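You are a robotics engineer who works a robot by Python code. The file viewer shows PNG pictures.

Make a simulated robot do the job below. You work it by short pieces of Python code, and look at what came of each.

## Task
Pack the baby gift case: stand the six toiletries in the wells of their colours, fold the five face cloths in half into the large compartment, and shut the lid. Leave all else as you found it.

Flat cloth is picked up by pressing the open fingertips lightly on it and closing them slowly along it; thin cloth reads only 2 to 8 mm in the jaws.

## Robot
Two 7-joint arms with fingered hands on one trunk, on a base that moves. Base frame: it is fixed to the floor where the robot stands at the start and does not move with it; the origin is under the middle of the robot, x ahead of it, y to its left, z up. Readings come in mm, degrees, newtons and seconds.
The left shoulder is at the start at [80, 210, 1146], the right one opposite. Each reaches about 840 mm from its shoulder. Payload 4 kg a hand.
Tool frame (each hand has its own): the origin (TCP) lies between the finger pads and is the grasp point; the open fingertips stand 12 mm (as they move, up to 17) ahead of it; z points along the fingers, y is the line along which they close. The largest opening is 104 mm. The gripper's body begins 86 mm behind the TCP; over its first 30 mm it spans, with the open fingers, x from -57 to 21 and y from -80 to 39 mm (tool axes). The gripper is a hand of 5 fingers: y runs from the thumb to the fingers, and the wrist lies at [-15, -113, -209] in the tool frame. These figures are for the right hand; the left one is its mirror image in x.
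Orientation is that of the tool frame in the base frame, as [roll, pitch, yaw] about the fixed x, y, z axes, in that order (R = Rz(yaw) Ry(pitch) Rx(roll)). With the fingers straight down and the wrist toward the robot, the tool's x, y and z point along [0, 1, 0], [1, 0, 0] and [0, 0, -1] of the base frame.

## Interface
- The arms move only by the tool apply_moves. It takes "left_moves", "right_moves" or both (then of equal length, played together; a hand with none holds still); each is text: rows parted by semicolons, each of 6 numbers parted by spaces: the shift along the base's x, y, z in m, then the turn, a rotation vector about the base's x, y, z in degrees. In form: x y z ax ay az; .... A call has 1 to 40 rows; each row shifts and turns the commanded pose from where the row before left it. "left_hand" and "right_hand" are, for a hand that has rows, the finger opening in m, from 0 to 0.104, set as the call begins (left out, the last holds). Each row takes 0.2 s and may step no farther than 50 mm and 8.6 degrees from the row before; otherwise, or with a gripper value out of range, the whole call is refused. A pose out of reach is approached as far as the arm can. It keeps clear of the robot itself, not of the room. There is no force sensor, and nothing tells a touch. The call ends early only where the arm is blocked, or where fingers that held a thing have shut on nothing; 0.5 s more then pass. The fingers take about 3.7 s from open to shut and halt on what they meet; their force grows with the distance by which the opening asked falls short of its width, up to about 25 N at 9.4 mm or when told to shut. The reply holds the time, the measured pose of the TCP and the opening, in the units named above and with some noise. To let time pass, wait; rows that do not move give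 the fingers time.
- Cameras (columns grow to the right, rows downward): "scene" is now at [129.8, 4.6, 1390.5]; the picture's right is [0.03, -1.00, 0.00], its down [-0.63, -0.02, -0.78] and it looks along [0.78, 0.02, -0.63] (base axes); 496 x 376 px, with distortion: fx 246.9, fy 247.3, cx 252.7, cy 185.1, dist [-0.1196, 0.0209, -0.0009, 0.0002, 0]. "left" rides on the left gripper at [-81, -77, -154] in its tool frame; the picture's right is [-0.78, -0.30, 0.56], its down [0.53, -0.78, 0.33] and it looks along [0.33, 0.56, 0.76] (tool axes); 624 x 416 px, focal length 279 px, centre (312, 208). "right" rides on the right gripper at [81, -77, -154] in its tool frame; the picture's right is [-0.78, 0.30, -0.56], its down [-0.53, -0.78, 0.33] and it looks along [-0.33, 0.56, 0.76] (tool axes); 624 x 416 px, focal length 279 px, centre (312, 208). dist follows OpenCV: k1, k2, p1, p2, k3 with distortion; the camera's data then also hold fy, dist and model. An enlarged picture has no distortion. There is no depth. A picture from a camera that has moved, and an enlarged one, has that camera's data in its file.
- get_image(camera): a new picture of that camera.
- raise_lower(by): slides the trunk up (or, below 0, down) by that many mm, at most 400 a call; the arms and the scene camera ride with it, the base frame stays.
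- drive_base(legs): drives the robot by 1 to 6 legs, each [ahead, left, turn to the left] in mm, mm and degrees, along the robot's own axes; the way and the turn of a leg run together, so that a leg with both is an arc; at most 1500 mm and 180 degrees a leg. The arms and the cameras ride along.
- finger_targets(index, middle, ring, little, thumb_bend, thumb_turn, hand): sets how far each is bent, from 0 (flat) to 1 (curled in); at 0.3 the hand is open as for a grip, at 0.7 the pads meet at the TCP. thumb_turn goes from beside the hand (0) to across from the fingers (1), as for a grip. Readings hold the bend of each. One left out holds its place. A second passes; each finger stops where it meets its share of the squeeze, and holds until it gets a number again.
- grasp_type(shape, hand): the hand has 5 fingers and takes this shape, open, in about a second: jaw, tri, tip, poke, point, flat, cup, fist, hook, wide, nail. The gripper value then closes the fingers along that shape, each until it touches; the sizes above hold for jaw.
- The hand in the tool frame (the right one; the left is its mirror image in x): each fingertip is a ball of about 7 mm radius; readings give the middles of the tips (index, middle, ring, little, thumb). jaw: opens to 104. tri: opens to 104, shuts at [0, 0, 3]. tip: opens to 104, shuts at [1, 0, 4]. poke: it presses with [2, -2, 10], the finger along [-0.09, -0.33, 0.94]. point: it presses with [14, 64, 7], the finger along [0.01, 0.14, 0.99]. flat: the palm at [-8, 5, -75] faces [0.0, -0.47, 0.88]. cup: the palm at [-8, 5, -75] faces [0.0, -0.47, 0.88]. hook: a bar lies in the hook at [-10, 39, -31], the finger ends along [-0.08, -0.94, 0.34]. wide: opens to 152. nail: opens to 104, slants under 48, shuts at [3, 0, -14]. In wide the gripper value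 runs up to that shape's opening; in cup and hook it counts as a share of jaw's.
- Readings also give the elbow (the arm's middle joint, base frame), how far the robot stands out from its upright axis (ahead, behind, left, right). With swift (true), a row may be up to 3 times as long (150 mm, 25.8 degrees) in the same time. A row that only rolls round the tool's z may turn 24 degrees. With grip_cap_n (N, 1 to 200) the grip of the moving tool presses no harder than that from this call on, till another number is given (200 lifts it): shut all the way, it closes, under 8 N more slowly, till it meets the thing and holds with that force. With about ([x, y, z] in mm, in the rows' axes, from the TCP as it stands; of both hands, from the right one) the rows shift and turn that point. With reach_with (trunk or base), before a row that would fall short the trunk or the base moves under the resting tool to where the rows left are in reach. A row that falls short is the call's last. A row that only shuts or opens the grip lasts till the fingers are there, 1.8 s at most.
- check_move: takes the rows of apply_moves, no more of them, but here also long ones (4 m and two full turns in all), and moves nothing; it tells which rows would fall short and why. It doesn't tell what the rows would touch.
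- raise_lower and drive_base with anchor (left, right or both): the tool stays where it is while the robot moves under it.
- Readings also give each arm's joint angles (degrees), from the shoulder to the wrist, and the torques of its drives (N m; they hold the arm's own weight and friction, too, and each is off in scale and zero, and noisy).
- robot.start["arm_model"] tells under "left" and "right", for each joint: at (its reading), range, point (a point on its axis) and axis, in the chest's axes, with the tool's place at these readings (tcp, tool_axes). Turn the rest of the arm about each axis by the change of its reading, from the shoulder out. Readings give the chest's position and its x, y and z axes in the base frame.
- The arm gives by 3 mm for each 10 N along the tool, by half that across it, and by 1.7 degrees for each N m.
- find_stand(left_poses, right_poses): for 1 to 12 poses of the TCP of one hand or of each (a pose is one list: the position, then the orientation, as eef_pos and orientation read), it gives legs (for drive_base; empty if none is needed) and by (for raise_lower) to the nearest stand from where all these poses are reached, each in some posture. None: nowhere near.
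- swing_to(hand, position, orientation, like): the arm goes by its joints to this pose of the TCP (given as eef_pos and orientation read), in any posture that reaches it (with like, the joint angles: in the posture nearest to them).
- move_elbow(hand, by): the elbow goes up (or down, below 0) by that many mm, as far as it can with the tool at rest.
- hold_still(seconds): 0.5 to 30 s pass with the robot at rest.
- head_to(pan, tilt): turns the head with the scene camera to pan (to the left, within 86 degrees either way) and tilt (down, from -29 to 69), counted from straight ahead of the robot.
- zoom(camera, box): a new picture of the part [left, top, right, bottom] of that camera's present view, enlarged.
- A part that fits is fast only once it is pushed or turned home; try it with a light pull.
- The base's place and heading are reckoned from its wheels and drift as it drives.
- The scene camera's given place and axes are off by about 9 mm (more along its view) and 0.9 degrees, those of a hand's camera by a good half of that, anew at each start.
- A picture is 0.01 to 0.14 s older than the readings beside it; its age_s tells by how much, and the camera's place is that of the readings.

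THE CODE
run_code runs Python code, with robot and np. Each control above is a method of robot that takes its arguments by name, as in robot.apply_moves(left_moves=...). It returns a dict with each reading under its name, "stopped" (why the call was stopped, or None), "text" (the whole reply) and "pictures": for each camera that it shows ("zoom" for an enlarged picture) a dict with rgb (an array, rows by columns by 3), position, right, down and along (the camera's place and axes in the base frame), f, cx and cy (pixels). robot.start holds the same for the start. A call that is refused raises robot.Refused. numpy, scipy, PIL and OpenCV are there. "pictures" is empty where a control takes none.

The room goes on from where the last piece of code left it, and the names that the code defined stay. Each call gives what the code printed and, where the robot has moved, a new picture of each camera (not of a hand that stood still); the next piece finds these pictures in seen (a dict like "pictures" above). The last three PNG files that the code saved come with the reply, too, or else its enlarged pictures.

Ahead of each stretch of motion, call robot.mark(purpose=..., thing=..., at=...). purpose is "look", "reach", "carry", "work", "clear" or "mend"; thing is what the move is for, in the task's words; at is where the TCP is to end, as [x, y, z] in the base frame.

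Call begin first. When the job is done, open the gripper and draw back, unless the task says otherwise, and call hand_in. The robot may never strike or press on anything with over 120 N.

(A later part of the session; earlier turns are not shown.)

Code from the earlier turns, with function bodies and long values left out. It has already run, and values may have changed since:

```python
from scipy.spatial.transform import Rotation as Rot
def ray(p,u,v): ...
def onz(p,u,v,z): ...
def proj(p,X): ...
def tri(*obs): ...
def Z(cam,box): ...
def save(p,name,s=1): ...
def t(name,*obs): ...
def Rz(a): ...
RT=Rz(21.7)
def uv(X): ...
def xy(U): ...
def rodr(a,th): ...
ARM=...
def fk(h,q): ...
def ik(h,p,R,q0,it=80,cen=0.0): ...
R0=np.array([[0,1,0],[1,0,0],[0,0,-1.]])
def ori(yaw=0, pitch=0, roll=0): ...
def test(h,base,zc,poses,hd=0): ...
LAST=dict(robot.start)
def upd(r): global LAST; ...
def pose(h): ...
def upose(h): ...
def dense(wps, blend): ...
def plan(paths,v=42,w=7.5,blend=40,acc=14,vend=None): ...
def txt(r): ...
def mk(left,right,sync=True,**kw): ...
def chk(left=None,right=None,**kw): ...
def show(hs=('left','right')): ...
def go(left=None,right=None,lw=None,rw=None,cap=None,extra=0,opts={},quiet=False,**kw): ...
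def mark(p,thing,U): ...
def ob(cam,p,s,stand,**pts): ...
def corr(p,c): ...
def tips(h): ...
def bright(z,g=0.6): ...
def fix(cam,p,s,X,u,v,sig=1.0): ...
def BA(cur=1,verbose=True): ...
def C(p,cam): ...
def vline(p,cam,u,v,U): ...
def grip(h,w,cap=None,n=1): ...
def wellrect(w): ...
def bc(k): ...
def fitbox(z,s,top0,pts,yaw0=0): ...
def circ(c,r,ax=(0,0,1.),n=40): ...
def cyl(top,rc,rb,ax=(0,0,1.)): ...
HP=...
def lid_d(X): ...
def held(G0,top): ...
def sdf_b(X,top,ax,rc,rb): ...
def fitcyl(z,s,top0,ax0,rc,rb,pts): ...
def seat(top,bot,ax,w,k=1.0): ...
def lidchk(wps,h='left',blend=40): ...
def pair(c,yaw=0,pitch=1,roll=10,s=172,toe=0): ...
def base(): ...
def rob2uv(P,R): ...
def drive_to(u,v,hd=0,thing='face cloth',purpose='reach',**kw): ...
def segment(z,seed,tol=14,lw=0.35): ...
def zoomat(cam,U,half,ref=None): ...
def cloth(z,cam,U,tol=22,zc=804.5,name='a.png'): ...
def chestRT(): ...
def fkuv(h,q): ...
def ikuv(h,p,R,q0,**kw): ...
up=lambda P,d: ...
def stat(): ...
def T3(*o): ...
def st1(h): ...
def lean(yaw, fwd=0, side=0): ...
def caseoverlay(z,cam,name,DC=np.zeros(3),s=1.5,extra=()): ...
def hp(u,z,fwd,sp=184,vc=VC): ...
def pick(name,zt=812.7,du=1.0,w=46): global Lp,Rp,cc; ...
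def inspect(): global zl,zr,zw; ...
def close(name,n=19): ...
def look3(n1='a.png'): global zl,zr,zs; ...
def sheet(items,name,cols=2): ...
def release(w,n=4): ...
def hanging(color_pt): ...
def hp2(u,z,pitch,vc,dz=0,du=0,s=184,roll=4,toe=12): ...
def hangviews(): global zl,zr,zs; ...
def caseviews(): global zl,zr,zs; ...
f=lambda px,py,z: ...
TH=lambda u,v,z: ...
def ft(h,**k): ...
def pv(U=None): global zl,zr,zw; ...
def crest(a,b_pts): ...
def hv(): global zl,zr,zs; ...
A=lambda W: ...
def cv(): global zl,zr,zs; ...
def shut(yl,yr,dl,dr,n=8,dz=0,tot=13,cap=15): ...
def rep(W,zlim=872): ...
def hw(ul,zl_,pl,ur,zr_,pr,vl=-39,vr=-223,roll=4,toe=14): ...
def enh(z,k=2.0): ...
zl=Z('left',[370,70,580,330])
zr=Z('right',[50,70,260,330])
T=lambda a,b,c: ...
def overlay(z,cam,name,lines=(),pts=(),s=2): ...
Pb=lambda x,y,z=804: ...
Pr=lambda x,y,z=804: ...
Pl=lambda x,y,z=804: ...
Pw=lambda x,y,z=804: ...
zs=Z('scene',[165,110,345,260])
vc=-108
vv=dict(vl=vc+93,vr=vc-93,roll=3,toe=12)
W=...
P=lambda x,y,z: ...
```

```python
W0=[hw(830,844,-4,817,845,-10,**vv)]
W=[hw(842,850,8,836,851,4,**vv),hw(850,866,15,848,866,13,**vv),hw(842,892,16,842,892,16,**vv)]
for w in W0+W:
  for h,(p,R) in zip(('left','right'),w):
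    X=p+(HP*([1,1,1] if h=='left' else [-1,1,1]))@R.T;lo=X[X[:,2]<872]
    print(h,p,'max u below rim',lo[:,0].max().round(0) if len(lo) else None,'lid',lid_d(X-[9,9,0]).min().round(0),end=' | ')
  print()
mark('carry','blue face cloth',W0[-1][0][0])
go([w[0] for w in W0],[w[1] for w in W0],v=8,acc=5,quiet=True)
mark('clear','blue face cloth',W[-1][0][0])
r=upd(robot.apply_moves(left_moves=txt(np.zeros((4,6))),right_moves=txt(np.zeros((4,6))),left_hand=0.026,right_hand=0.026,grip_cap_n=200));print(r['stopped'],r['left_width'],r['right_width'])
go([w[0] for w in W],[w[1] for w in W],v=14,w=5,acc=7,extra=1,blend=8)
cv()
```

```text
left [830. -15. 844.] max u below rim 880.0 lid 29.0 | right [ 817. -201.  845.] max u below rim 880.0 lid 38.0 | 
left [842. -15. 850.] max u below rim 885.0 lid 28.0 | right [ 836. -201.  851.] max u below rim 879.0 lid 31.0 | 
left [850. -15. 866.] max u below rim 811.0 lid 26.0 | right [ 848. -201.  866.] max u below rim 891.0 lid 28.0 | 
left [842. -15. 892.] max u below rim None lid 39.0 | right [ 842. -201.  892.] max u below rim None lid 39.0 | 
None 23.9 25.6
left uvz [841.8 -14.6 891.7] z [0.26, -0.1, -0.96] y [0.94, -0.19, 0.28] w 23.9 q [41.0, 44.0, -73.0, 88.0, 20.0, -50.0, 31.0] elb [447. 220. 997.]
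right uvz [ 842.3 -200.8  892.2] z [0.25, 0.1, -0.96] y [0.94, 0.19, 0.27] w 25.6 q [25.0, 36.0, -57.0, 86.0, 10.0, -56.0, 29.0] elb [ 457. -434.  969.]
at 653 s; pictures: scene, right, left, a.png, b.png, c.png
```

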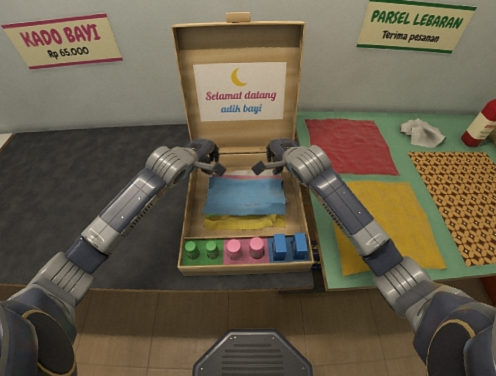

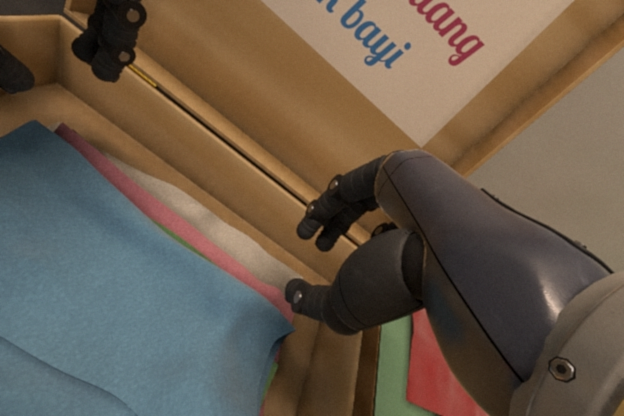

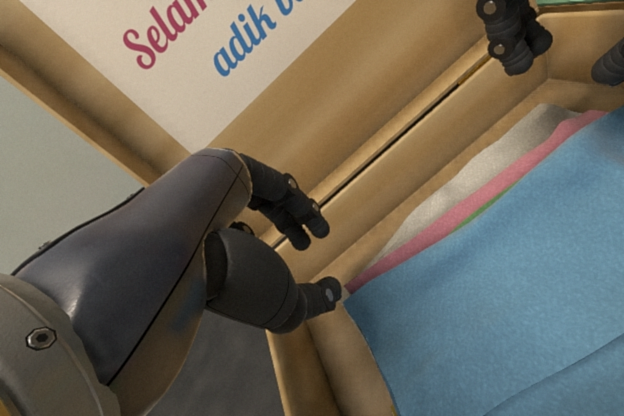

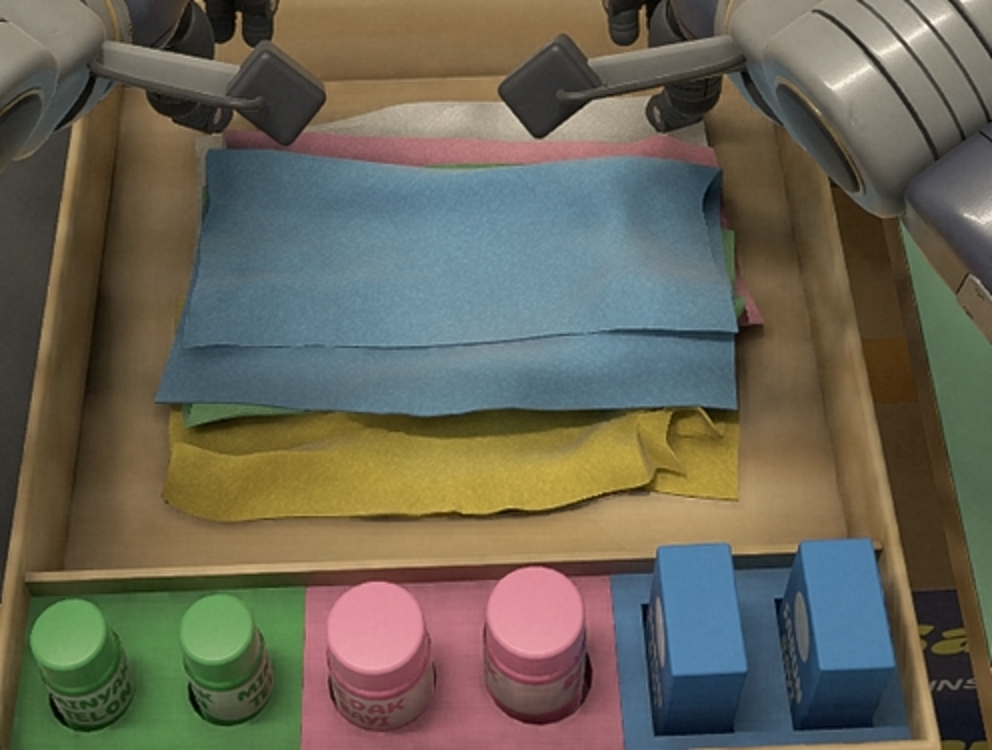

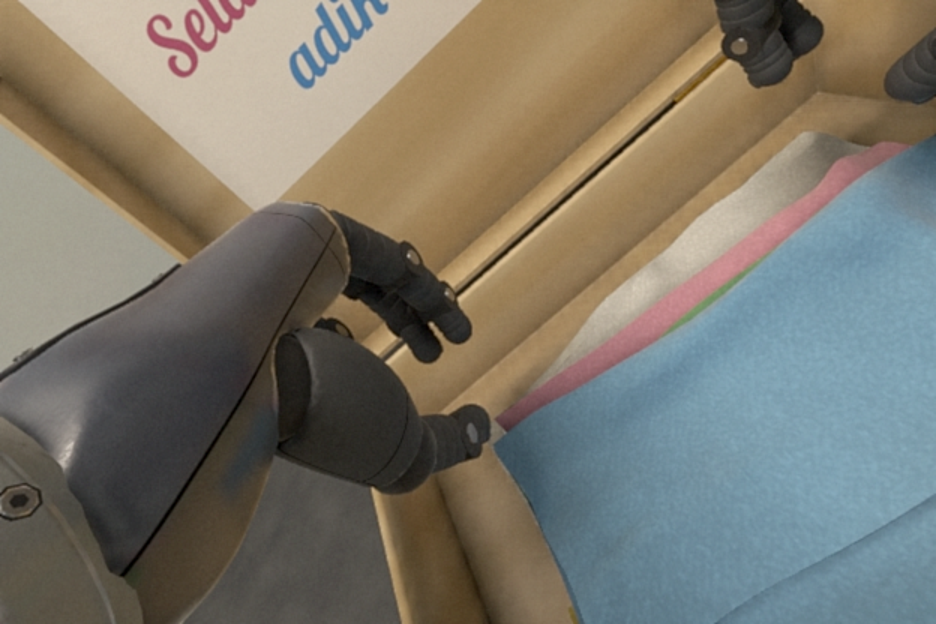

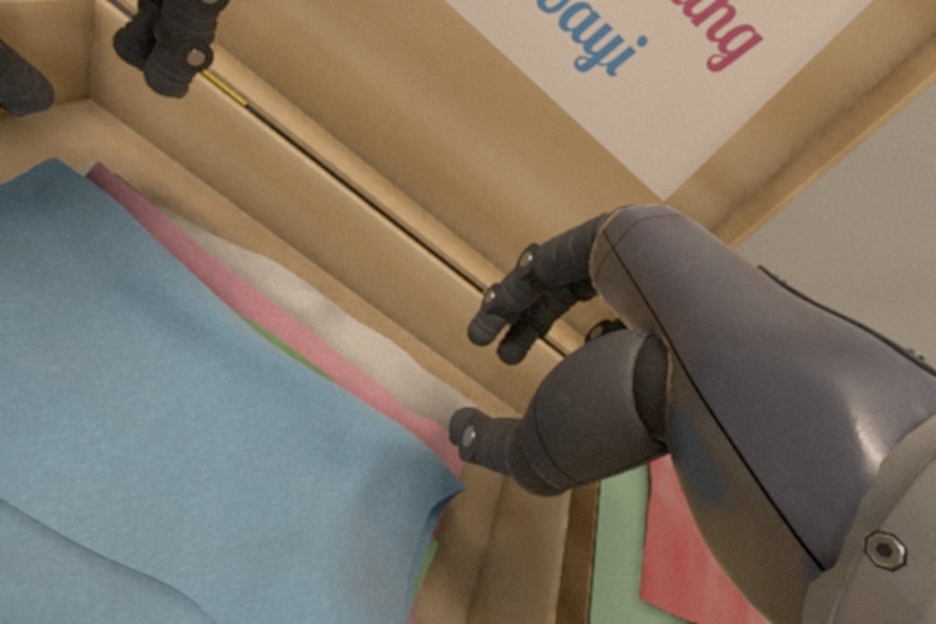

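```python
P=lambda x,y,z:uv(onz(C(zs,'scene'),x/2,y/2,z)).round(0)
print('bottom',P(155,402,819),P(450,412,827),P(738,409,817),'top',P(184,347,824),P(450,343,830),P(737,331,828))
print('fold L',T3((zs,'scene',2,207,151),(zl,'left',1.5,495,446),(zr,'right',1.5,54,158)),'fold R',T3((zs,'scene',2,722,170),(zr,'right',1.5,464,489)),'fold mid',P(450,168,832))
zt=zoomat('scene',np.array([580,-120,860]),0.1,) if False else Z('scene',[170,222,322,284]);save(bright(zt,0.85),'a.png',2)
zlid=Z('scene',[160,0,320,165]);save(bright(zlid,0.9),'b.png',2)
ztab=Z('scene',[205,2,270,42]);save(bright(ztab,0.9),'c.png',2)
```

```text
bottom [716.  12. 819.] [ 707. -113.  827.] [ 715. -234.  817.] top [741.   2. 824.] [ 739. -112.  830.] [ 747. -235.  828.]
fold L (array([843.4,   2.2, 831.9]), [0.7, 0.9, 0.3]) fold R (array([ 836.3, -235.1,  827.3]), [0.1, 0.1]) fold mid [ 833. -110.  832.]
at 653 s; pictures: a.png, b.png, c.png
```

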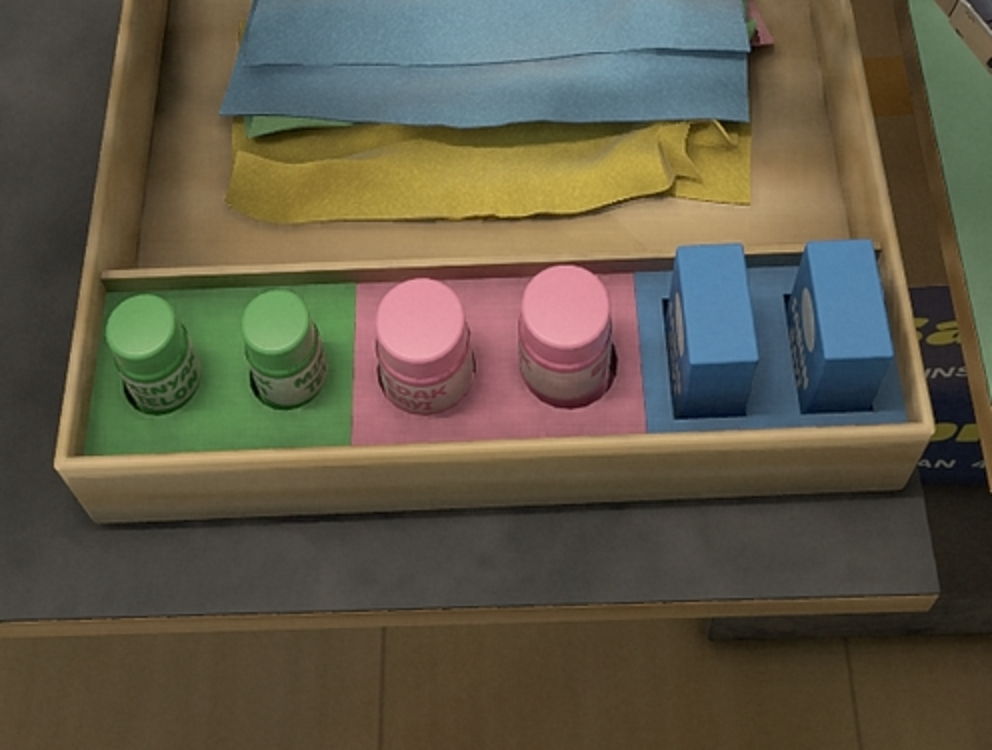

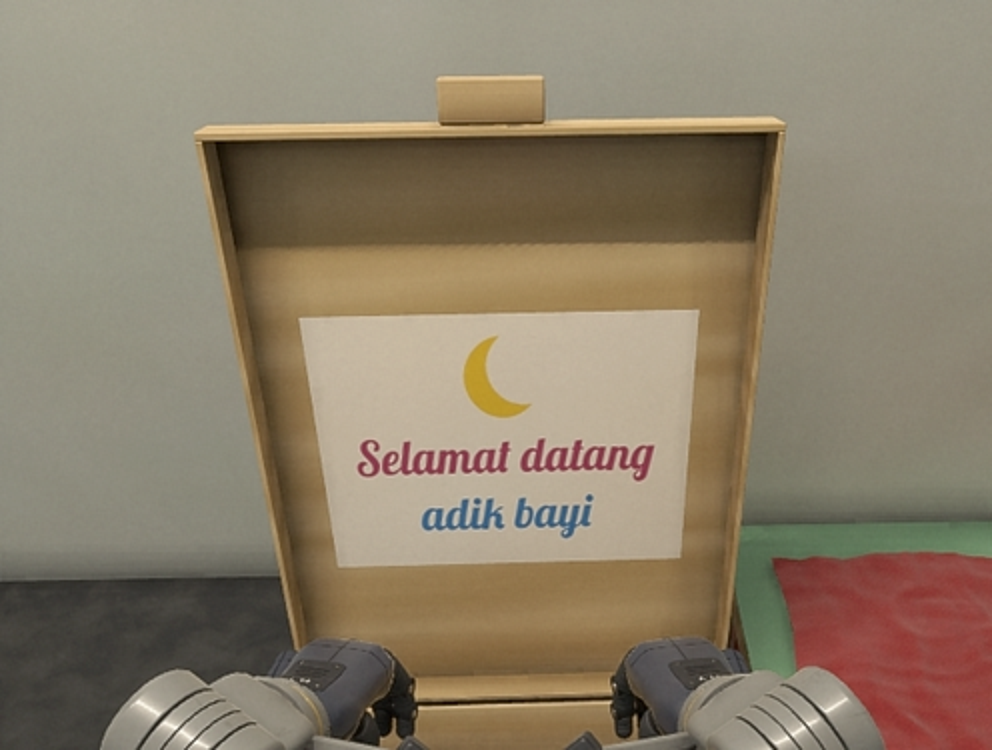

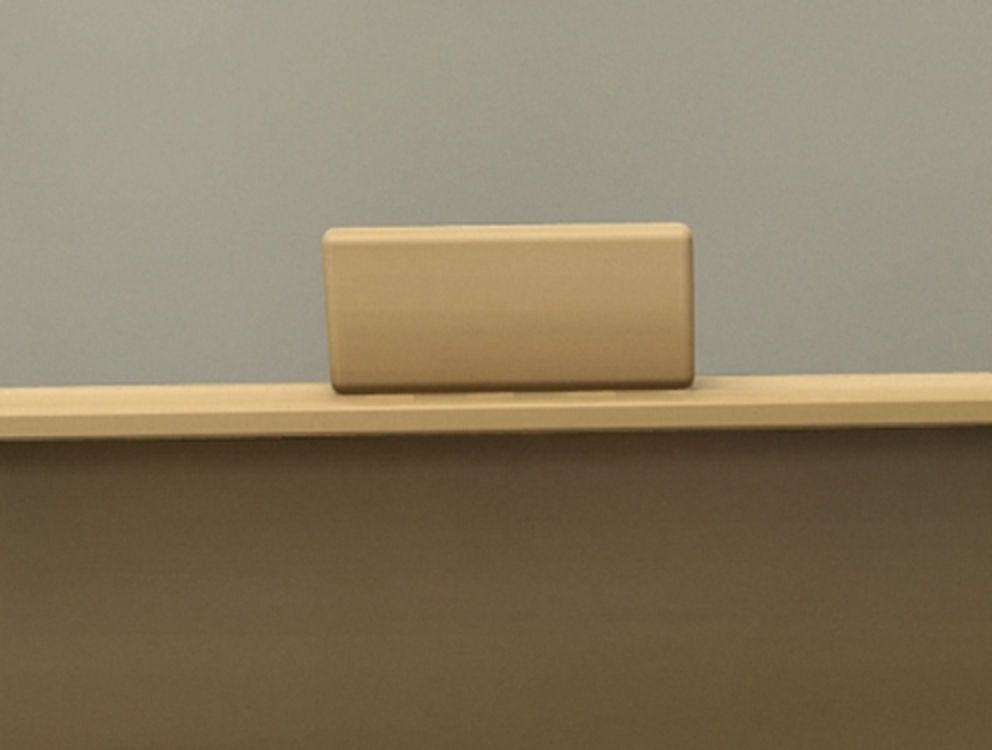

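```python
Pt=lambda x,y,z:uv(onz(C(zt,'scene'),x/2,y/2,z)).round(1)
print('front rim outer',Pt(55,466,865),Pt(934,430,865),'front foot',Pt(99,524,801.5),Pt(910,490,801.5))
zh=Z('scene',[185,135,310,175]);save(bright(zh,0.9),'a.png',2)
zl=Z('left',[330,0,624,260]);zr=Z('right',[20,0,300,240]);save(bright(zl,0.8),'b.png',1.5);save(bright(zr,0.7),'c.png',1.5)
print(LAST['trunk travel left (down, up)'],LAST['chest position'])
am=robot.start['arm_model']['right'];print({k:(v if k!='joints' else None) for k,v in am.items()} if isinstance(am,dict) else am)
```

```text
front rim outer [537.2  42.1 865. ] [ 552.3 -286.1  865. ] front foot [535.5  39.9 801.5] [ 550.7 -288.5  801.5]
[-592.0, 248.0] [267.0, -42.9, 1217.1]
{'at': [-42.61, 103.0, 47.52, 69.68, -69.87, -100.66, -22.52], 'range': [[-107.0, 107.0], [-66.0, 124.0], [-147.0, 147.0], [2.0, 147.0], [-164.0, 164.0], [-115.0, 115.0], [-172.0, 172.0]], 'point': [[76.5, -211.7, 70.0], [76.7, -211.6, 0.0], [141.2, -152.3, 20.5], [284.0, -0.9, 55.3], [331.8, -53.9, 122.4], [456.3, -130.9, 264.5], [498.7, -130.9, 208.8]], 'axis': [[0.0029, 0.0014, -1.0], [0.677, -0.736, 0.0009], [0.7164, 0.6594, 0.228], [0.5814, -0.3836, -0.7175], [0.6104, -0.3774, 0.6964], [-0.305, -0.9234, -0.2331], [0.6055, 0.0009, -0.7959]], 'slides': [False, False, False, False, False, False, False], 'tcp': [570.7, -115.7, 55.8], 'tool_axes': [[0.0002, 1.0, 0.0012], [1.0, -0.0002, 0.0046], [0.0046, 0.0012, -1.0]]}
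at 653 s; pictures: a.png, b.png, c.png
```

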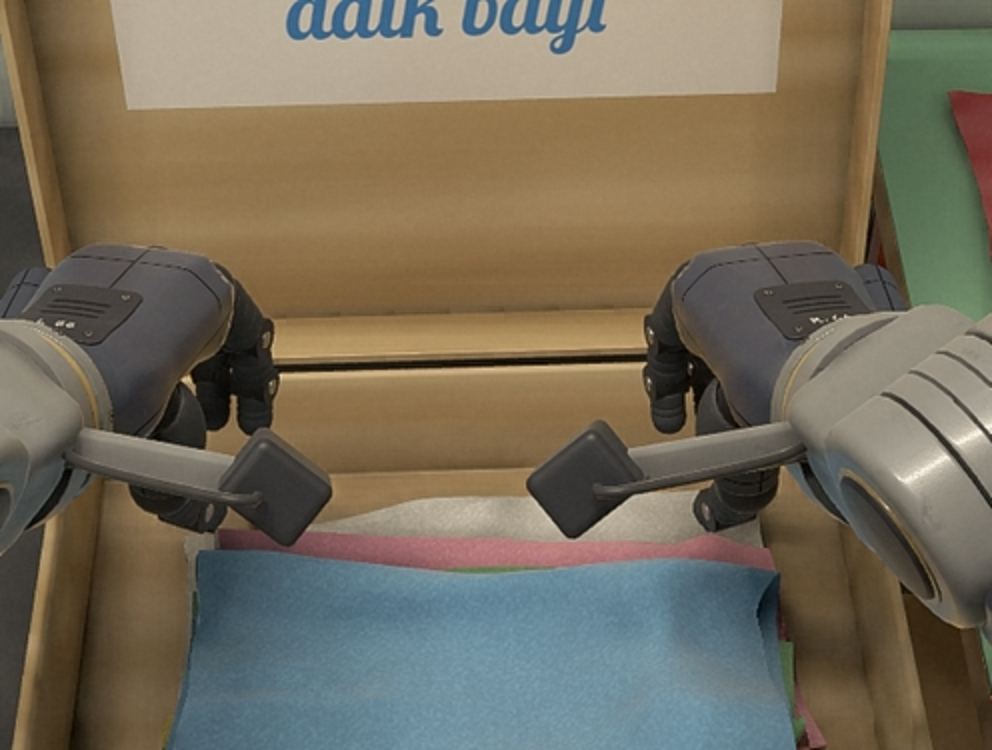

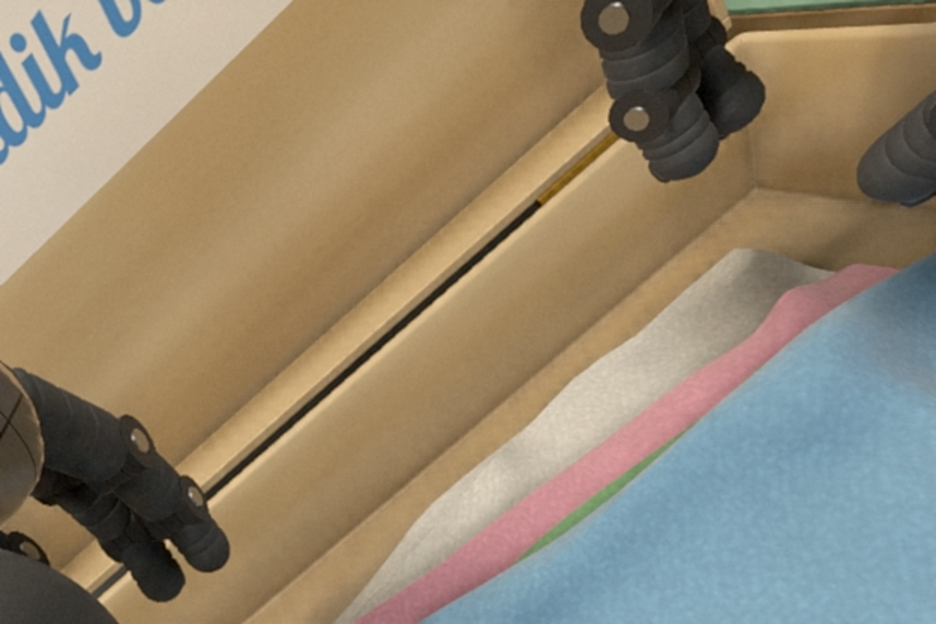

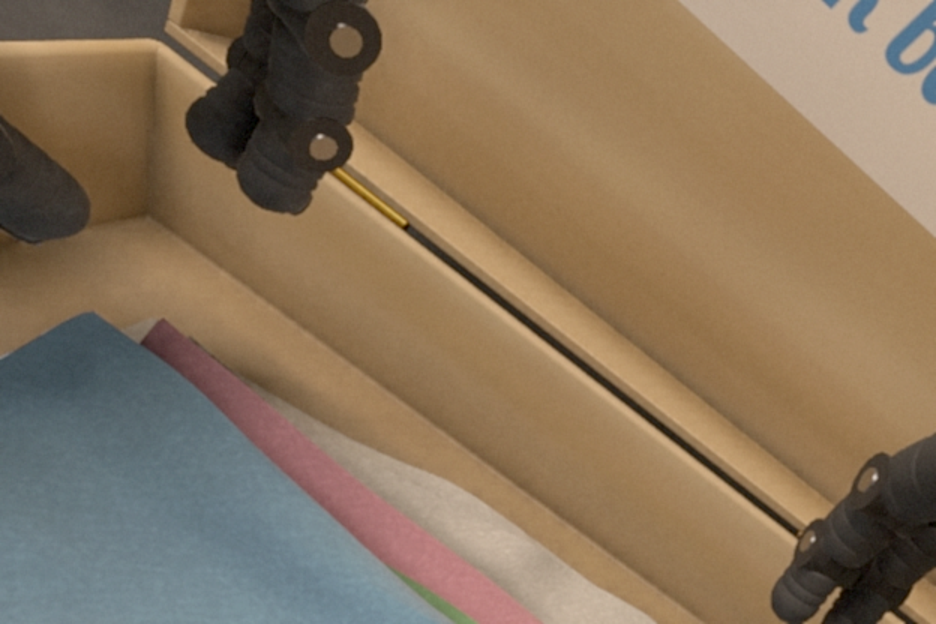

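```python
Ph=lambda x,y,z=866.5:uv(onz(C(zh,'scene'),x/2,y/2,z)).round(1);Pl=lambda x,y,z=866.5:uv(onz(C(zl,'left'),x/1.5,y/1.5,z)).round(1);Pr=lambda x,y,z=866.5:uv(onz(C(zr,'right'),x/1.5,y/1.5,z)).round(1)
print('scene gap',Ph(280,368),Ph(645,357));print('left cam',Pl(541,201),Pl(612,137),Pl(210,495),'corner',Pl(735,36,865));print('right cam',Pr(405,224),Pr(337,171),Pr(795,530),'corner',Pr(158,42,865))
Z0=lambda z,x,y,s=2:ray(C(z,'scene'),x/s,y/s)
yaw=2.5;Rc_=Rz(yaw);H0=np.array([918.5,-105.5,866.5])
def lidpt(th,r,n,w,H=None):
    H=H0 if H is None else H;t=np.radians(th);return H+Rc_@(r*np.array([-np.cos(t),0,np.sin(t)])+n*np.array([np.sin(t),0,np.cos(t)])+w*np.array([0,1,0]))
from scipy.optimize import least_squares
obs=[((195,138),164.2),((787,126),-164.2)]
def res(x):
    return np.concatenate([proj(C(zlid,'scene'),xy(lidpt(x[0],x[1],0,w+x[2])))[0]*2-np.array(q) for q,w in obs])
s=least_squares(res,[101.6,375,0]);print(s.x,s.fun.round(1))
th0,Lr,w0=s.x
for n in(0,34):print(n,[proj(C(zlid,'scene'),xy(lidpt(th0,Lr,n,w+w0)))[0].round(0)*2 for w in(164.2,-164.2)])
def onlid(z,x,y,n,s=2):
    o,d=Z0(z,x,y,s);o=uv(o);d=RT.T@d;t=np.radians(th0);en=Rc_@np.array([np.sin(t),0,np.cos(t)]);er=Rc_@np.array([-np.cos(t),0,np.sin(t)])
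    k=(n-(o-H0)@en)/(d@en);X=o+k*d-H0;return np.array([X@er,X@en,X@Rc_[:,1]]).round(1)
for n in(8,14,20):print(n,[onlid(ztab,*q,n) for q in((331,394),(693,388),(322,238),(692,232))])
print('rim edge',onlid(ztab,500,413,0),onlid(ztab,500,433,0),'back edge',onlid(ztab,100,386,34),onlid(ztab,900,374,34))
```

```text
scene gap [914.7 -28.4 866.5] [ 921.6 -181.1  866.5]
left cam [ 922.1 -187.1  866.5] [ 923.9 -218.3  866.5] [914.7 -30.5 866.5] corner [ 924.8 -267.7  865. ]
right cam [914.3 -23.8 866.5] [913.    0.1 866.5] [ 922.2 -182.5  866.5] corner [907.7  56.5 865. ]
[101.8 373.8  -0.2] [-0.  -0.8  0.   0.8]
0 [array([194., 138.]), array([788., 126.])]
34 [array([208., 130.]), array([774., 120.])]
8 [array([376.7,   8. ,  29.9]), array([376.6,   8. , -29. ]), array([397.1,   8. ,  29.6]), array([397.1,   8. , -29.1])]
14 [array([376.1,  14. ,  30.2]), array([376. ,  14. , -29.1]), array([396.7,  14. ,  29.9]), array([396.7,  14. , -29.3])]
20 [array([375.5,  20. ,  30.6]), array([375.4,  20. , -29.3]), array([396.3,  20. ,  30.3]), array([396.2,  20. , -29.5])]
rim edge [374.6   0.    2.5] [371.9   0.    2.6] back edge [375.7  34.   70. ] [375.5  34.  -64.6]
at 653 s; pictures: none, as the robot has not moved
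```

```python
H0=np.array([918.5,-105.7,866.5])
def lidR(th,al,be):
    return Rc_@Rot.from_euler('y',-(90-th+be),degrees=True).as_matrix()@Rot.from_euler('x',al,degrees=True).as_matrix()@R0
def lidpose(th,al,be,r=387,n=15,w=0):
    R=lidR(th,al,be);return lidpt(th,r,n,w)-3.5*R[:,2],R
def as6(p,R):
    return [float(x) for x in xy(p)]+[float(x) for x in Rot.from_matrix(RT@R).as_euler('xyz',degrees=True)]
ths=[101.8,85,68,51,34,17,0]
for al in(0,15,25,35):
    for b0,b1 in((0,0),(15,-15),(20,-25)):
        PS=[as6(*lidpose(t,al,b0+(b1-b0)*(1-t/101.8))) for t in ths]
        try:
            r=robot.find_stand(right_poses=PS);print(al,b0,b1,r['text'][:200].replace('\n',' '))
        except Exception as e:print(al,b0,b1,'ERR',e)
```

```text
0 0 0 legs: None by: None
0 15 -15 legs: [[75.0, -75.0, 0.0], [0.0, 0.0, 30.0]] by: 0.0
0 20 -25 legs: [[75.0, 0.0, 0.0], [0.0, 0.0, 15.0]] by: 100.0
15 0 0 legs: [[75.0, -225.0, 0.0], [0.0, 0.0, 60.0]] by: 0.0
15 15 -15 legs: [[75.0, -75.0, 0.0], [0.0, 0.0, 15.0]] by: 0.0
15 20 -25 legs: [[75.0, 0.0, 0.0]] by: 100.0
25 0 0 legs: [[75.0, -150.0, 0.0], [0.0, 0.0, 30.0]] by: 0.0
25 15 -15 legs: [[225.0, 300.0, 0.0]] by: 0.0
25 20 -25 legs: [[75.0, -75.0, 0.0], [0.0, 0.0, 15.0]] by: 100.0
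35 0 0 legs: [[150.0, -150.0, 0.0], [0.0, 0.0, 15.0]] by: 0.0
35 15 -15 legs: [[150.0, 300.0, 0.0]] by: 0.0
35 20 -25 legs: [[225.0, 300.0, 0.0]] by: 0.0
at 653 s; pictures: scene
```

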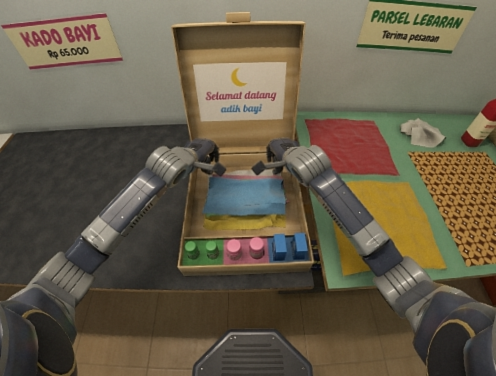

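```python
c0,Rch=chestRT()
def ikS(h,p,R,q0,d=(0,0,0),**kw):
    c=c0+RT@np.array(d,float);q,e,P=ik(h,Rch.T@(xy(p)-c),Rch.T@RT@R,q0,**kw);return q,e,np.array([uv(c+Rch@x) for x in P])
qr=np.array(LAST['right_joint angles'])
print('shoulder',fkuv('right',qr)[2][[1,3,5,6]].round(0))
for dz in(0,100,200,245):
  for al in(0,20,35):
    out=[]
    for be in(0,15,30,45):
        q,e,P=ikS('right',*lidpose(101.8,al,be),qr,(0,0,dz),cen=3,it=120);out.append('b%d e%.0f q4 %.0f q6 %.0f'%(be,e,q[3],q[5]))
    print(dz,al,out)
```

```text
shoulder [[ 310. -350. 1217.]
 [ 457. -434.  968.]
 [ 682. -259. 1063.]
 [ 736. -246. 1021.]]
0 0 ['b0 e376 q4 4 q6 -62', 'b15 e268 q4 4 q6 -60', 'b30 e65 q4 4 q6 -55', 'b45 e0 q4 36 q6 -59']
0 20 ['b0 e318 q4 4 q6 -61', 'b15 e201 q4 4 q6 -58', 'b30 e0 q4 19 q6 -57', 'b45 e0 q4 44 q6 -49']
0 35 ['b0 e279 q4 4 q6 -63', 'b15 e146 q4 4 q6 -57', 'b30 e0 q4 25 q6 -53', 'b45 e0 q4 44 q6 -42']
100 0 ['b0 e338 q4 4 q6 -63', 'b15 e190 q4 4 q6 -56', 'b30 e0 q4 22 q6 -58', 'b45 e0 q4 44 q6 -54']
100 20 ['b0 e279 q4 4 q6 -62', 'b15 e115 q4 4 q6 -55', 'b30 e0 q4 33 q6 -53', 'b45 e0 q4 50 q6 -42']
100 35 ['b0 e229 q4 4 q6 -60', 'b15 e30 q4 4 q6 -53', 'b30 e0 q4 35 q6 -47', 'b45 e0 q4 48 q6 -32']
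200 0 ['b0 e305 q4 4 q6 -57', 'b15 e156 q4 4 q6 -51', 'b30 e0 q4 27 q6 -52', 'b45 e0 q4 43 q6 -47']
200 20 ['b0 e246 q4 4 q6 -55', 'b15 e40 q4 4 q6 -48', 'b30 e0 q4 35 q6 -43', 'b45 e0 q4 48 q6 -31']
200 35 ['b0 e204 q4 4 q6 -54', 'b15 e0 q4 8 q6 -47', 'b30 e0 q4 35 q6 -37', 'b45 e0 q4 44 q6 -19']
245 0 ['b0 e300 q4 4 q6 -54', 'b15 e157 q4 4 q6 -47', 'b30 e0 q4 25 q6 -47', 'b45 e0 q4 40 q6 -42']
245 20 ['b0 e245 q4 4 q6 -52', 'b15 e46 q4 4 q6 -43', 'b30 e0 q4 33 q6 -38', 'b45 e0 q4 45 q6 -25']
245 35 ['b0 e207 q4 4 q6 -51', 'b15 e1 q4 4 q6 -42', 'b30 e0 q4 31 q6 -31', 'b45 e0 q4 39 q6 -11']
at 653 s; pictures: none, as the robot has not moved
```

```python
import itertools,time
A_=ARM['right'];lo,hi=A_['rng'][:,0],A_['rng'][:,1]
b0,_=base()
def arc(d,al0,al1,be0,be1,ths=np.linspace(101.8,0,12),verbose=False):
    q=qr.copy();out=[];ax=b0+np.array(d,float);worst=1e9;clr=1e9;jump=0
    for i,t in enumerate(ths):
        f=1-t/101.8;be=np.interp(f,[0,0.25,1],[be0,10,be1]);p,R=lidpose(t,al0+(al1-al0)*f,be)
        qn,e,P=ikS('right',p,R,q,d,cen=3,it=120 if i==0 else 60)
        if e>1:return None
        if i:jump=max(jump,np.abs(qn-q).max())
        q=qn;m=np.minimum(q-lo,hi-q).min();worst=min(worst,m)
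        pts=np.array([P[3],(P[3]+P[5])/2,P[5],P[6],p+R@[81,-77,-154]]);c=np.linalg.norm(pts[:,:2]-ax[:2],axis=1).min();clr=min(clr,c)
        if verbose:print(round(t),q.round(0),'elb',P[3].round(0),'wrist',P[6].round(0),'clr',round(c))
    return worst,clr,jump
t0=time.time();res_=[]
for du,dv,dz in itertools.product((0,),(0,130,230,320),(0,100)):
    for al0,al1,be0,be1 in((10,10,25,-20),(20,20,25,-20),(20,35,25,-20)):
        r=arc((du,dv,dz),al0,al1,be0,be1)
        print((du,dv,dz),(al0,al1,be0,be1),None if r is None else np.round(r))
print(time.time()-t0)
```

```text
(0, 0, 0) (10, 10, 25, -20) None
(0, 0, 0) (20, 20, 25, -20) None
(0, 0, 0) (20, 35, 25, -20) None
(0, 0, 100) (10, 10, 25, -20) [15. 87. 38.]
(0, 0, 100) (20, 20, 25, -20) [ 15. 114.  38.]
(0, 0, 100) (20, 35, 25, -20) [ 16. 115.  36.]
(0, 130, 0) (10, 10, 25, -20) None
(0, 130, 0) (20, 20, 25, -20) None
(0, 130, 0) (20, 35, 25, -20) None
(0, 130, 100) (10, 10, 25, -20) [  6. 137.  52.]
(0, 130, 100) (20, 20, 25, -20) [ 7. 81. 46.]
(0, 130, 100) (20, 35, 25, -20) [ 10. 112.  41.]
(0, 230, 0) (10, 10, 25, -20) None
(0, 230, 0) (20, 20, 25, -20) [ 2. 69. 36.]
(0, 230, 0) (20, 35, 25, -20) [ 9. 94. 35.]
(0, 230, 100) (10, 10, 25, -20) [ 7. 66. 39.]
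(0, 230, 100) (20, 20, 25, -20) [12. 82. 31.]
(0, 230, 100) (20, 35, 25, -20) [  8. 100.  28.]
(0, 320, 0) (10, 10, 25, -20) [ 5. 85. 42.]
(0, 320, 0) (20, 20, 25, -20) None
(0, 320, 0) (20, 35, 25, -20) None
(0, 320, 100) (10, 10, 25, -20) [15. 91. 30.]
(0, 320, 100) (20, 20, 25, -20) [  7. 120.  33.]
(0, 320, 100) (20, 35, 25, -20) None
1.3475286960601807
at 653 s; pictures: none, as the robot has not moved
```

```python
def arcW(t0,t1,al,bef,n=None,shift=(0,0,0),**kw):
    ts=np.linspace(t0,t1,n or int(abs(t0-t1)/6)+2);return [up(lidpose(t,al(t) if callable(al) else al,bef(t),**kw),shift) for t in ts]
bef=lambda t:float(np.interp(t,[0,30,72,101.8],[-18,-5,10,25]))
def chkrows(h,W):
    st=upose(h);rows=[];P=[st]+W
    for a,b in zip(P[:-1],P[1:]):
        rows.append(np.r_[RT@(b[0]-a[0])/1000,np.degrees(Rot.from_matrix(RT@b[1]@a[1].T@RT.T).as_rotvec())])
    return robot.check_move(**{h+'_moves':txt(np.array(rows))})['text']
for du in(0,100,160,220):
  for dz in (0,-100):
    W=arcW(66,0,15,bef,shift=(du,-0,dz));W=[(np.array([760,-260,1100.]),W[0][1])]+W
    print(du,dz,chkrows('right',W)[:330].split('right fingertips')[0].replace('\n',' '))
```

```text
0 0 every row is in reach 
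0 -100 every row is in reach 
100 0 every row is in reach 
100 -100 every row is in reach 
160 0 every row is in reach 
160 -100 every row is in reach 
220 0 every row is in reach 
220 -100 every row is in reach
at 653 s; pictures: scene
```

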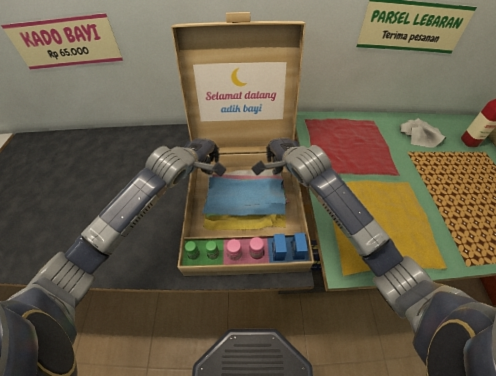

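```python
for du in(-40,-80,-130,-200):
    W=arcW(66,0,15,bef,shift=(du,0,-100));W=[(np.array([760,-260,1100.]),W[0][1])]+W
    print(du,len(W),chkrows('right',W).split('right fingertips')[0].replace('\n',' ')[:420])
p,R=lidpose(0,15,-18);print('wrist',(p+R@[-15,-113,-209]).round(0),'cam',(p+R@[81,-77,-154]).round(0),'axis',b0)
print(robot.start['text'][:1500] if 'text' in robot.start else list(robot.start.keys()))
```

```text
-40 14 every row is in reach 
-80 14 every row is in reach 
-130 14 right hand would fall short: row 11, 12, 13, 14 (row 11: the arm would meet the robot's body; short by 33.0 mm and 3.0 degrees; no clear posture reaches the last pose from here; it does with the base 71.0 mm ahead and 71.0 to the left; it does with the tool turned by [4.0, 2.0, 14.0] degrees about the base axes; with reach_with the robot looks for a place from which the rows are in reach) 
-200 14 right hand would fall short: row 8, 9, 10, 11, 12, 13, 14 (row 8: the arm would meet the robot's body; short by 37.0 mm and 3.0 degrees; no clear posture reaches the last pose from here; it does with the base 0.0 mm ahead and 100.0 to the left; it does with the tool turned by [-7.0, 19.0, 22.0] degrees about the base axes; with reach_with the robot looks for a place from which the rows are in reach) 
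wrist [ 309. -202.  836.] cam [342. -93. 862.] axis [ 228.2 -136.7    0. ]
t: 0.0
left_eef_pos: [486.5, 339.5, 1219.2]
left_orientation: [180.0, 0.0, 90.0]
left_width: 103.7
left_shape: jaw
left_bend: [0.3, 0.3, 0.3, 0.3, 0.3, 0.97]
left_fingertips: [[-6.0, 57.9, 3.1], [10.5, 59.9, 3.6], [28.4, 59.5, -0.4], [42.8, 57.1, -19.5], [0.6, -59.5, 1.5]]
left_joint angles: [52.9, 98.4, -31.2, 81.2, 69.6, -115.4, 18.4]
left_joint torques: [0.81, 10.77, 5.16, -0.33, -0.25, 1.02, 0.12]
left_elbow: [252.0, 455.0, 1173.0]
right_eef_pos: [577.6, -112.4, 1198.5]
right_orientation: [-179.9, 0.1, 90.0]
right_width: 103.7
right_shape: jaw
right_bend: [0.3, 0.3, 0.3, 0.3, 0.3, 0.97]
right_fingertips: [[5.7, 57.3, 2.7], [-10.8, 58.7, 4.0], [-28.4, 59.4, 0.2], [-43.3, 57.2, -19.3], [-0.1, -59.0, 1.8]]
right_joint angles: [-42.6, 103.0, 47.5, 69.7, -69.9, -100.7, -22.5]
right_joint torques: [0.04, 13.92, -3.18, 1.03, 0.42, 0.46, 0.01]
right_elbow: [287.0, 1.0, 1200.0]
trunk travel left (down, up): [-521.0, 319.0]
robot x, y, heading: [2.7, 0.9, 0.2]
stands out: [650.0, 270.0, 530.0, 300.0]
chest position: [3.3, 1.6, 1145.8]
chest axes: [[1.0, 0.0, -0.0029], [0.0, 1.0, -0.0014], [0.0029, 0.0014, 1.0]]
head pan, tilt: [1.6, 38.8]
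at 653 s; pictures: scene
```

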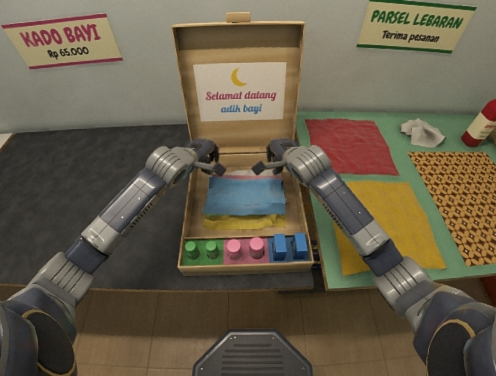

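```python
for dz in(80,110,140,170):
    o=[]
    for al,be in((15,22),(15,25),(20,22),(15,28)):
        p,R=lidpose(101.8,al,be)
        q,e,P=ikS('right',p,R,qr,(0,0,dz),cen=3,it=120);q2,e2,_=ikS('right',p-35*R[:,2],R,qr,(0,0,dz),cen=3,it=120)
        o.append('a%d b%d: q4 %.0f e%.0f / pre q4 %.0f e%.0f'%(al,be,q[3],e,q2[3],e2))
    W=arcW(66,0,15,bef,shift=(0,0,-dz));W=[(np.array([760,-260,1100.]),W[0][1])]+W
    print(dz,o,chkrows('right',W).split('right fingertips')[0].replace('\n',' ')[:120])
print(HP.shape,HP.min(0),HP.max(0))
```

```text
80 ['a15 b22: q4 7 e0 / pre q4 7 e0', 'a15 b25: q4 18 e0 / pre q4 20 e0', 'a20 b22: q4 12 e0 / pre q4 13 e0', 'a15 b28: q4 26 e0 / pre q4 28 e0'] every row is in reach 
110 ['a15 b22: q4 14 e0 / pre q4 15 e0', 'a15 b25: q4 22 e0 / pre q4 25 e0', 'a20 b22: q4 17 e0 / pre q4 19 e0', 'a15 b28: q4 29 e0 / pre q4 32 e0'] every row is in reach 
140 ['a15 b22: q4 17 e0 / pre q4 20 e0', 'a15 b25: q4 25 e0 / pre q4 28 e0', 'a20 b22: q4 20 e0 / pre q4 24 e0', 'a15 b28: q4 31 e0 / pre q4 35 e0'] every row is in reach 
170 ['a15 b22: q4 20 e0 / pre q4 23 e0', 'a15 b25: q4 26 e0 / pre q4 31 e0', 'a20 b22: q4 22 e0 / pre q4 26 e0', 'a15 b28: q4 32 e0 / pre q4 37 e0'] every row is in reach 
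(20, 3) [-105 -100 -180] [58 55  4]
at 653 s; pictures: scene
```

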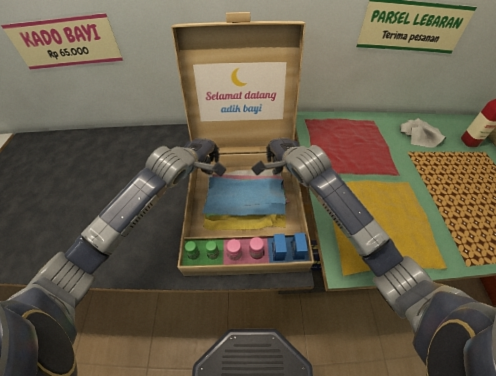

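```python
mark('reach','lid',upose('right')[0]+[0,0,150])
r=upd(robot.raise_lower(by=150));print(r['stopped'],r['chest position']);show()
def lid_d(X,th=101.8):
    X=np.atleast_2d(X);t=np.radians(th);er=Rc_@np.array([-np.cos(t),0,np.sin(t)]);en=Rc_@np.array([np.sin(t),0,np.cos(t)]);ew=Rc_[:,1]
    L=np.c_[(X-H0)@er,(X-H0)@en,(X-H0)@ew];f=lambda lo,hi:np.linalg.norm(np.maximum(0,np.maximum(np.array(lo)-L,L-np.array(hi))),axis=1)
    return np.minimum(f([0,0,-165],[375,35,165]),f([375,5,-30],[398,25,30]))
G=lidpose(101.8,15,24);PRE=(G[0]-52*G[1][:,2],G[1])
Rw=[(np.array([835,-185,1170.]),lidR(101.8,10,26)),(np.array([885,-140,1310.]),lidR(101.8,15,26)),PRE]
Lw=[(np.array([790,40,1075.]),ori(-12,14,-3)),(np.array([700,170,1120.]),ori(-14,12,-3)),(np.array([640,240,1140.]),ori(-15,10,-3))]
print(G[0],PRE[0]);lidchk(Rw,'right');lidchk(Lw,'left');chk(Lw,Rw)
W=Rw+[G]+arcW(96,0,15,bef);print(chkrows('right',W).split('right fingertips')[0])
```

```text
None [267.7, -42.6, 1367.1]
left uvz [ 842.1  -14.2 1040.6] z [0.26, -0.1, -0.96] y [0.94, -0.18, 0.28] w 23.9 q [41.0, 44.0, -74.0, 88.0, 20.0, -50.0, 31.0] elb [ 448.  221. 1147.]
right uvz [ 842.  -200.5 1041.5] z [0.25, 0.1, -0.96] y [0.95, 0.19, 0.27] w 25.6 q [25.0, 36.0, -58.0, 86.0, 10.0, -56.0, 30.0] elb [ 457. -436. 1120.]
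[1011.6 -102.5 1245.6] [1001.5 -116.5 1294.7]
lid clearance 48 at [ 972.4 -122.3 1298.5]
lid clearance 66 at [ 842.1  -14.2 1040.6]
12 rows: every row is in reach
left fingertips at the last pose, as now bent (base frame): [[527.0, 452.0, 1142.0], [525.0, 470.0, 1141.0], [486.0, 485.0, 1193.0], [483.0, 496.0, 1199.0], [486.0, 456.0, 1135.0]]
right fingertips at the last pose, as now bent (base frame): [[988.0, 279.0, 1298.0], [996.0, 263.0, 1294.0], [974.0, 219.0, 1341.0], [978.0, 208.0, 1343.0], [955.0, 254.0, 1288.0]]
every row is in reach
at 655 s; pictures: scene, right, left
```

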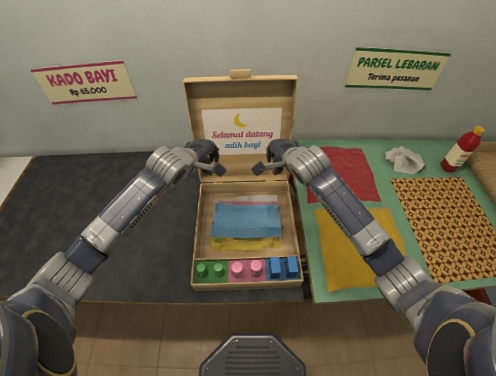

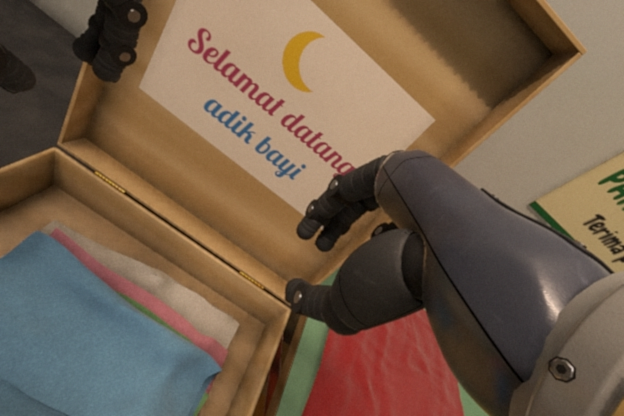

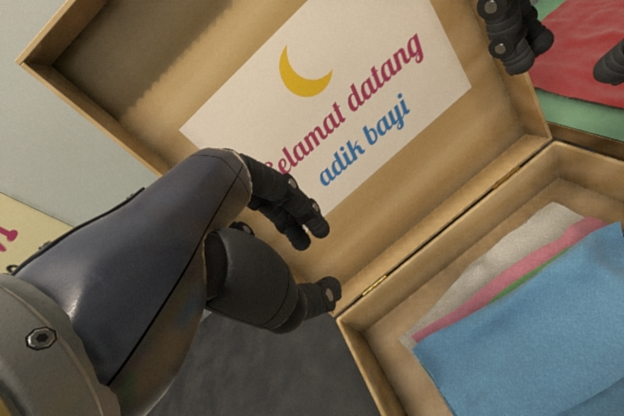

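```python
zs=Z('scene',[185,178,312,292]);save(bright(zs,0.85),'a.png',2)
ztab2=Z('scene',[218,58,266,92]);save(bright(ztab2,0.9),'b.png',2)
zlid2=Z('scene',[175,60,305,110]);save(bright(zlid2,0.9),'c.png',2)
```

```text
at 655 s; pictures: a.png, b.png, c.png
```

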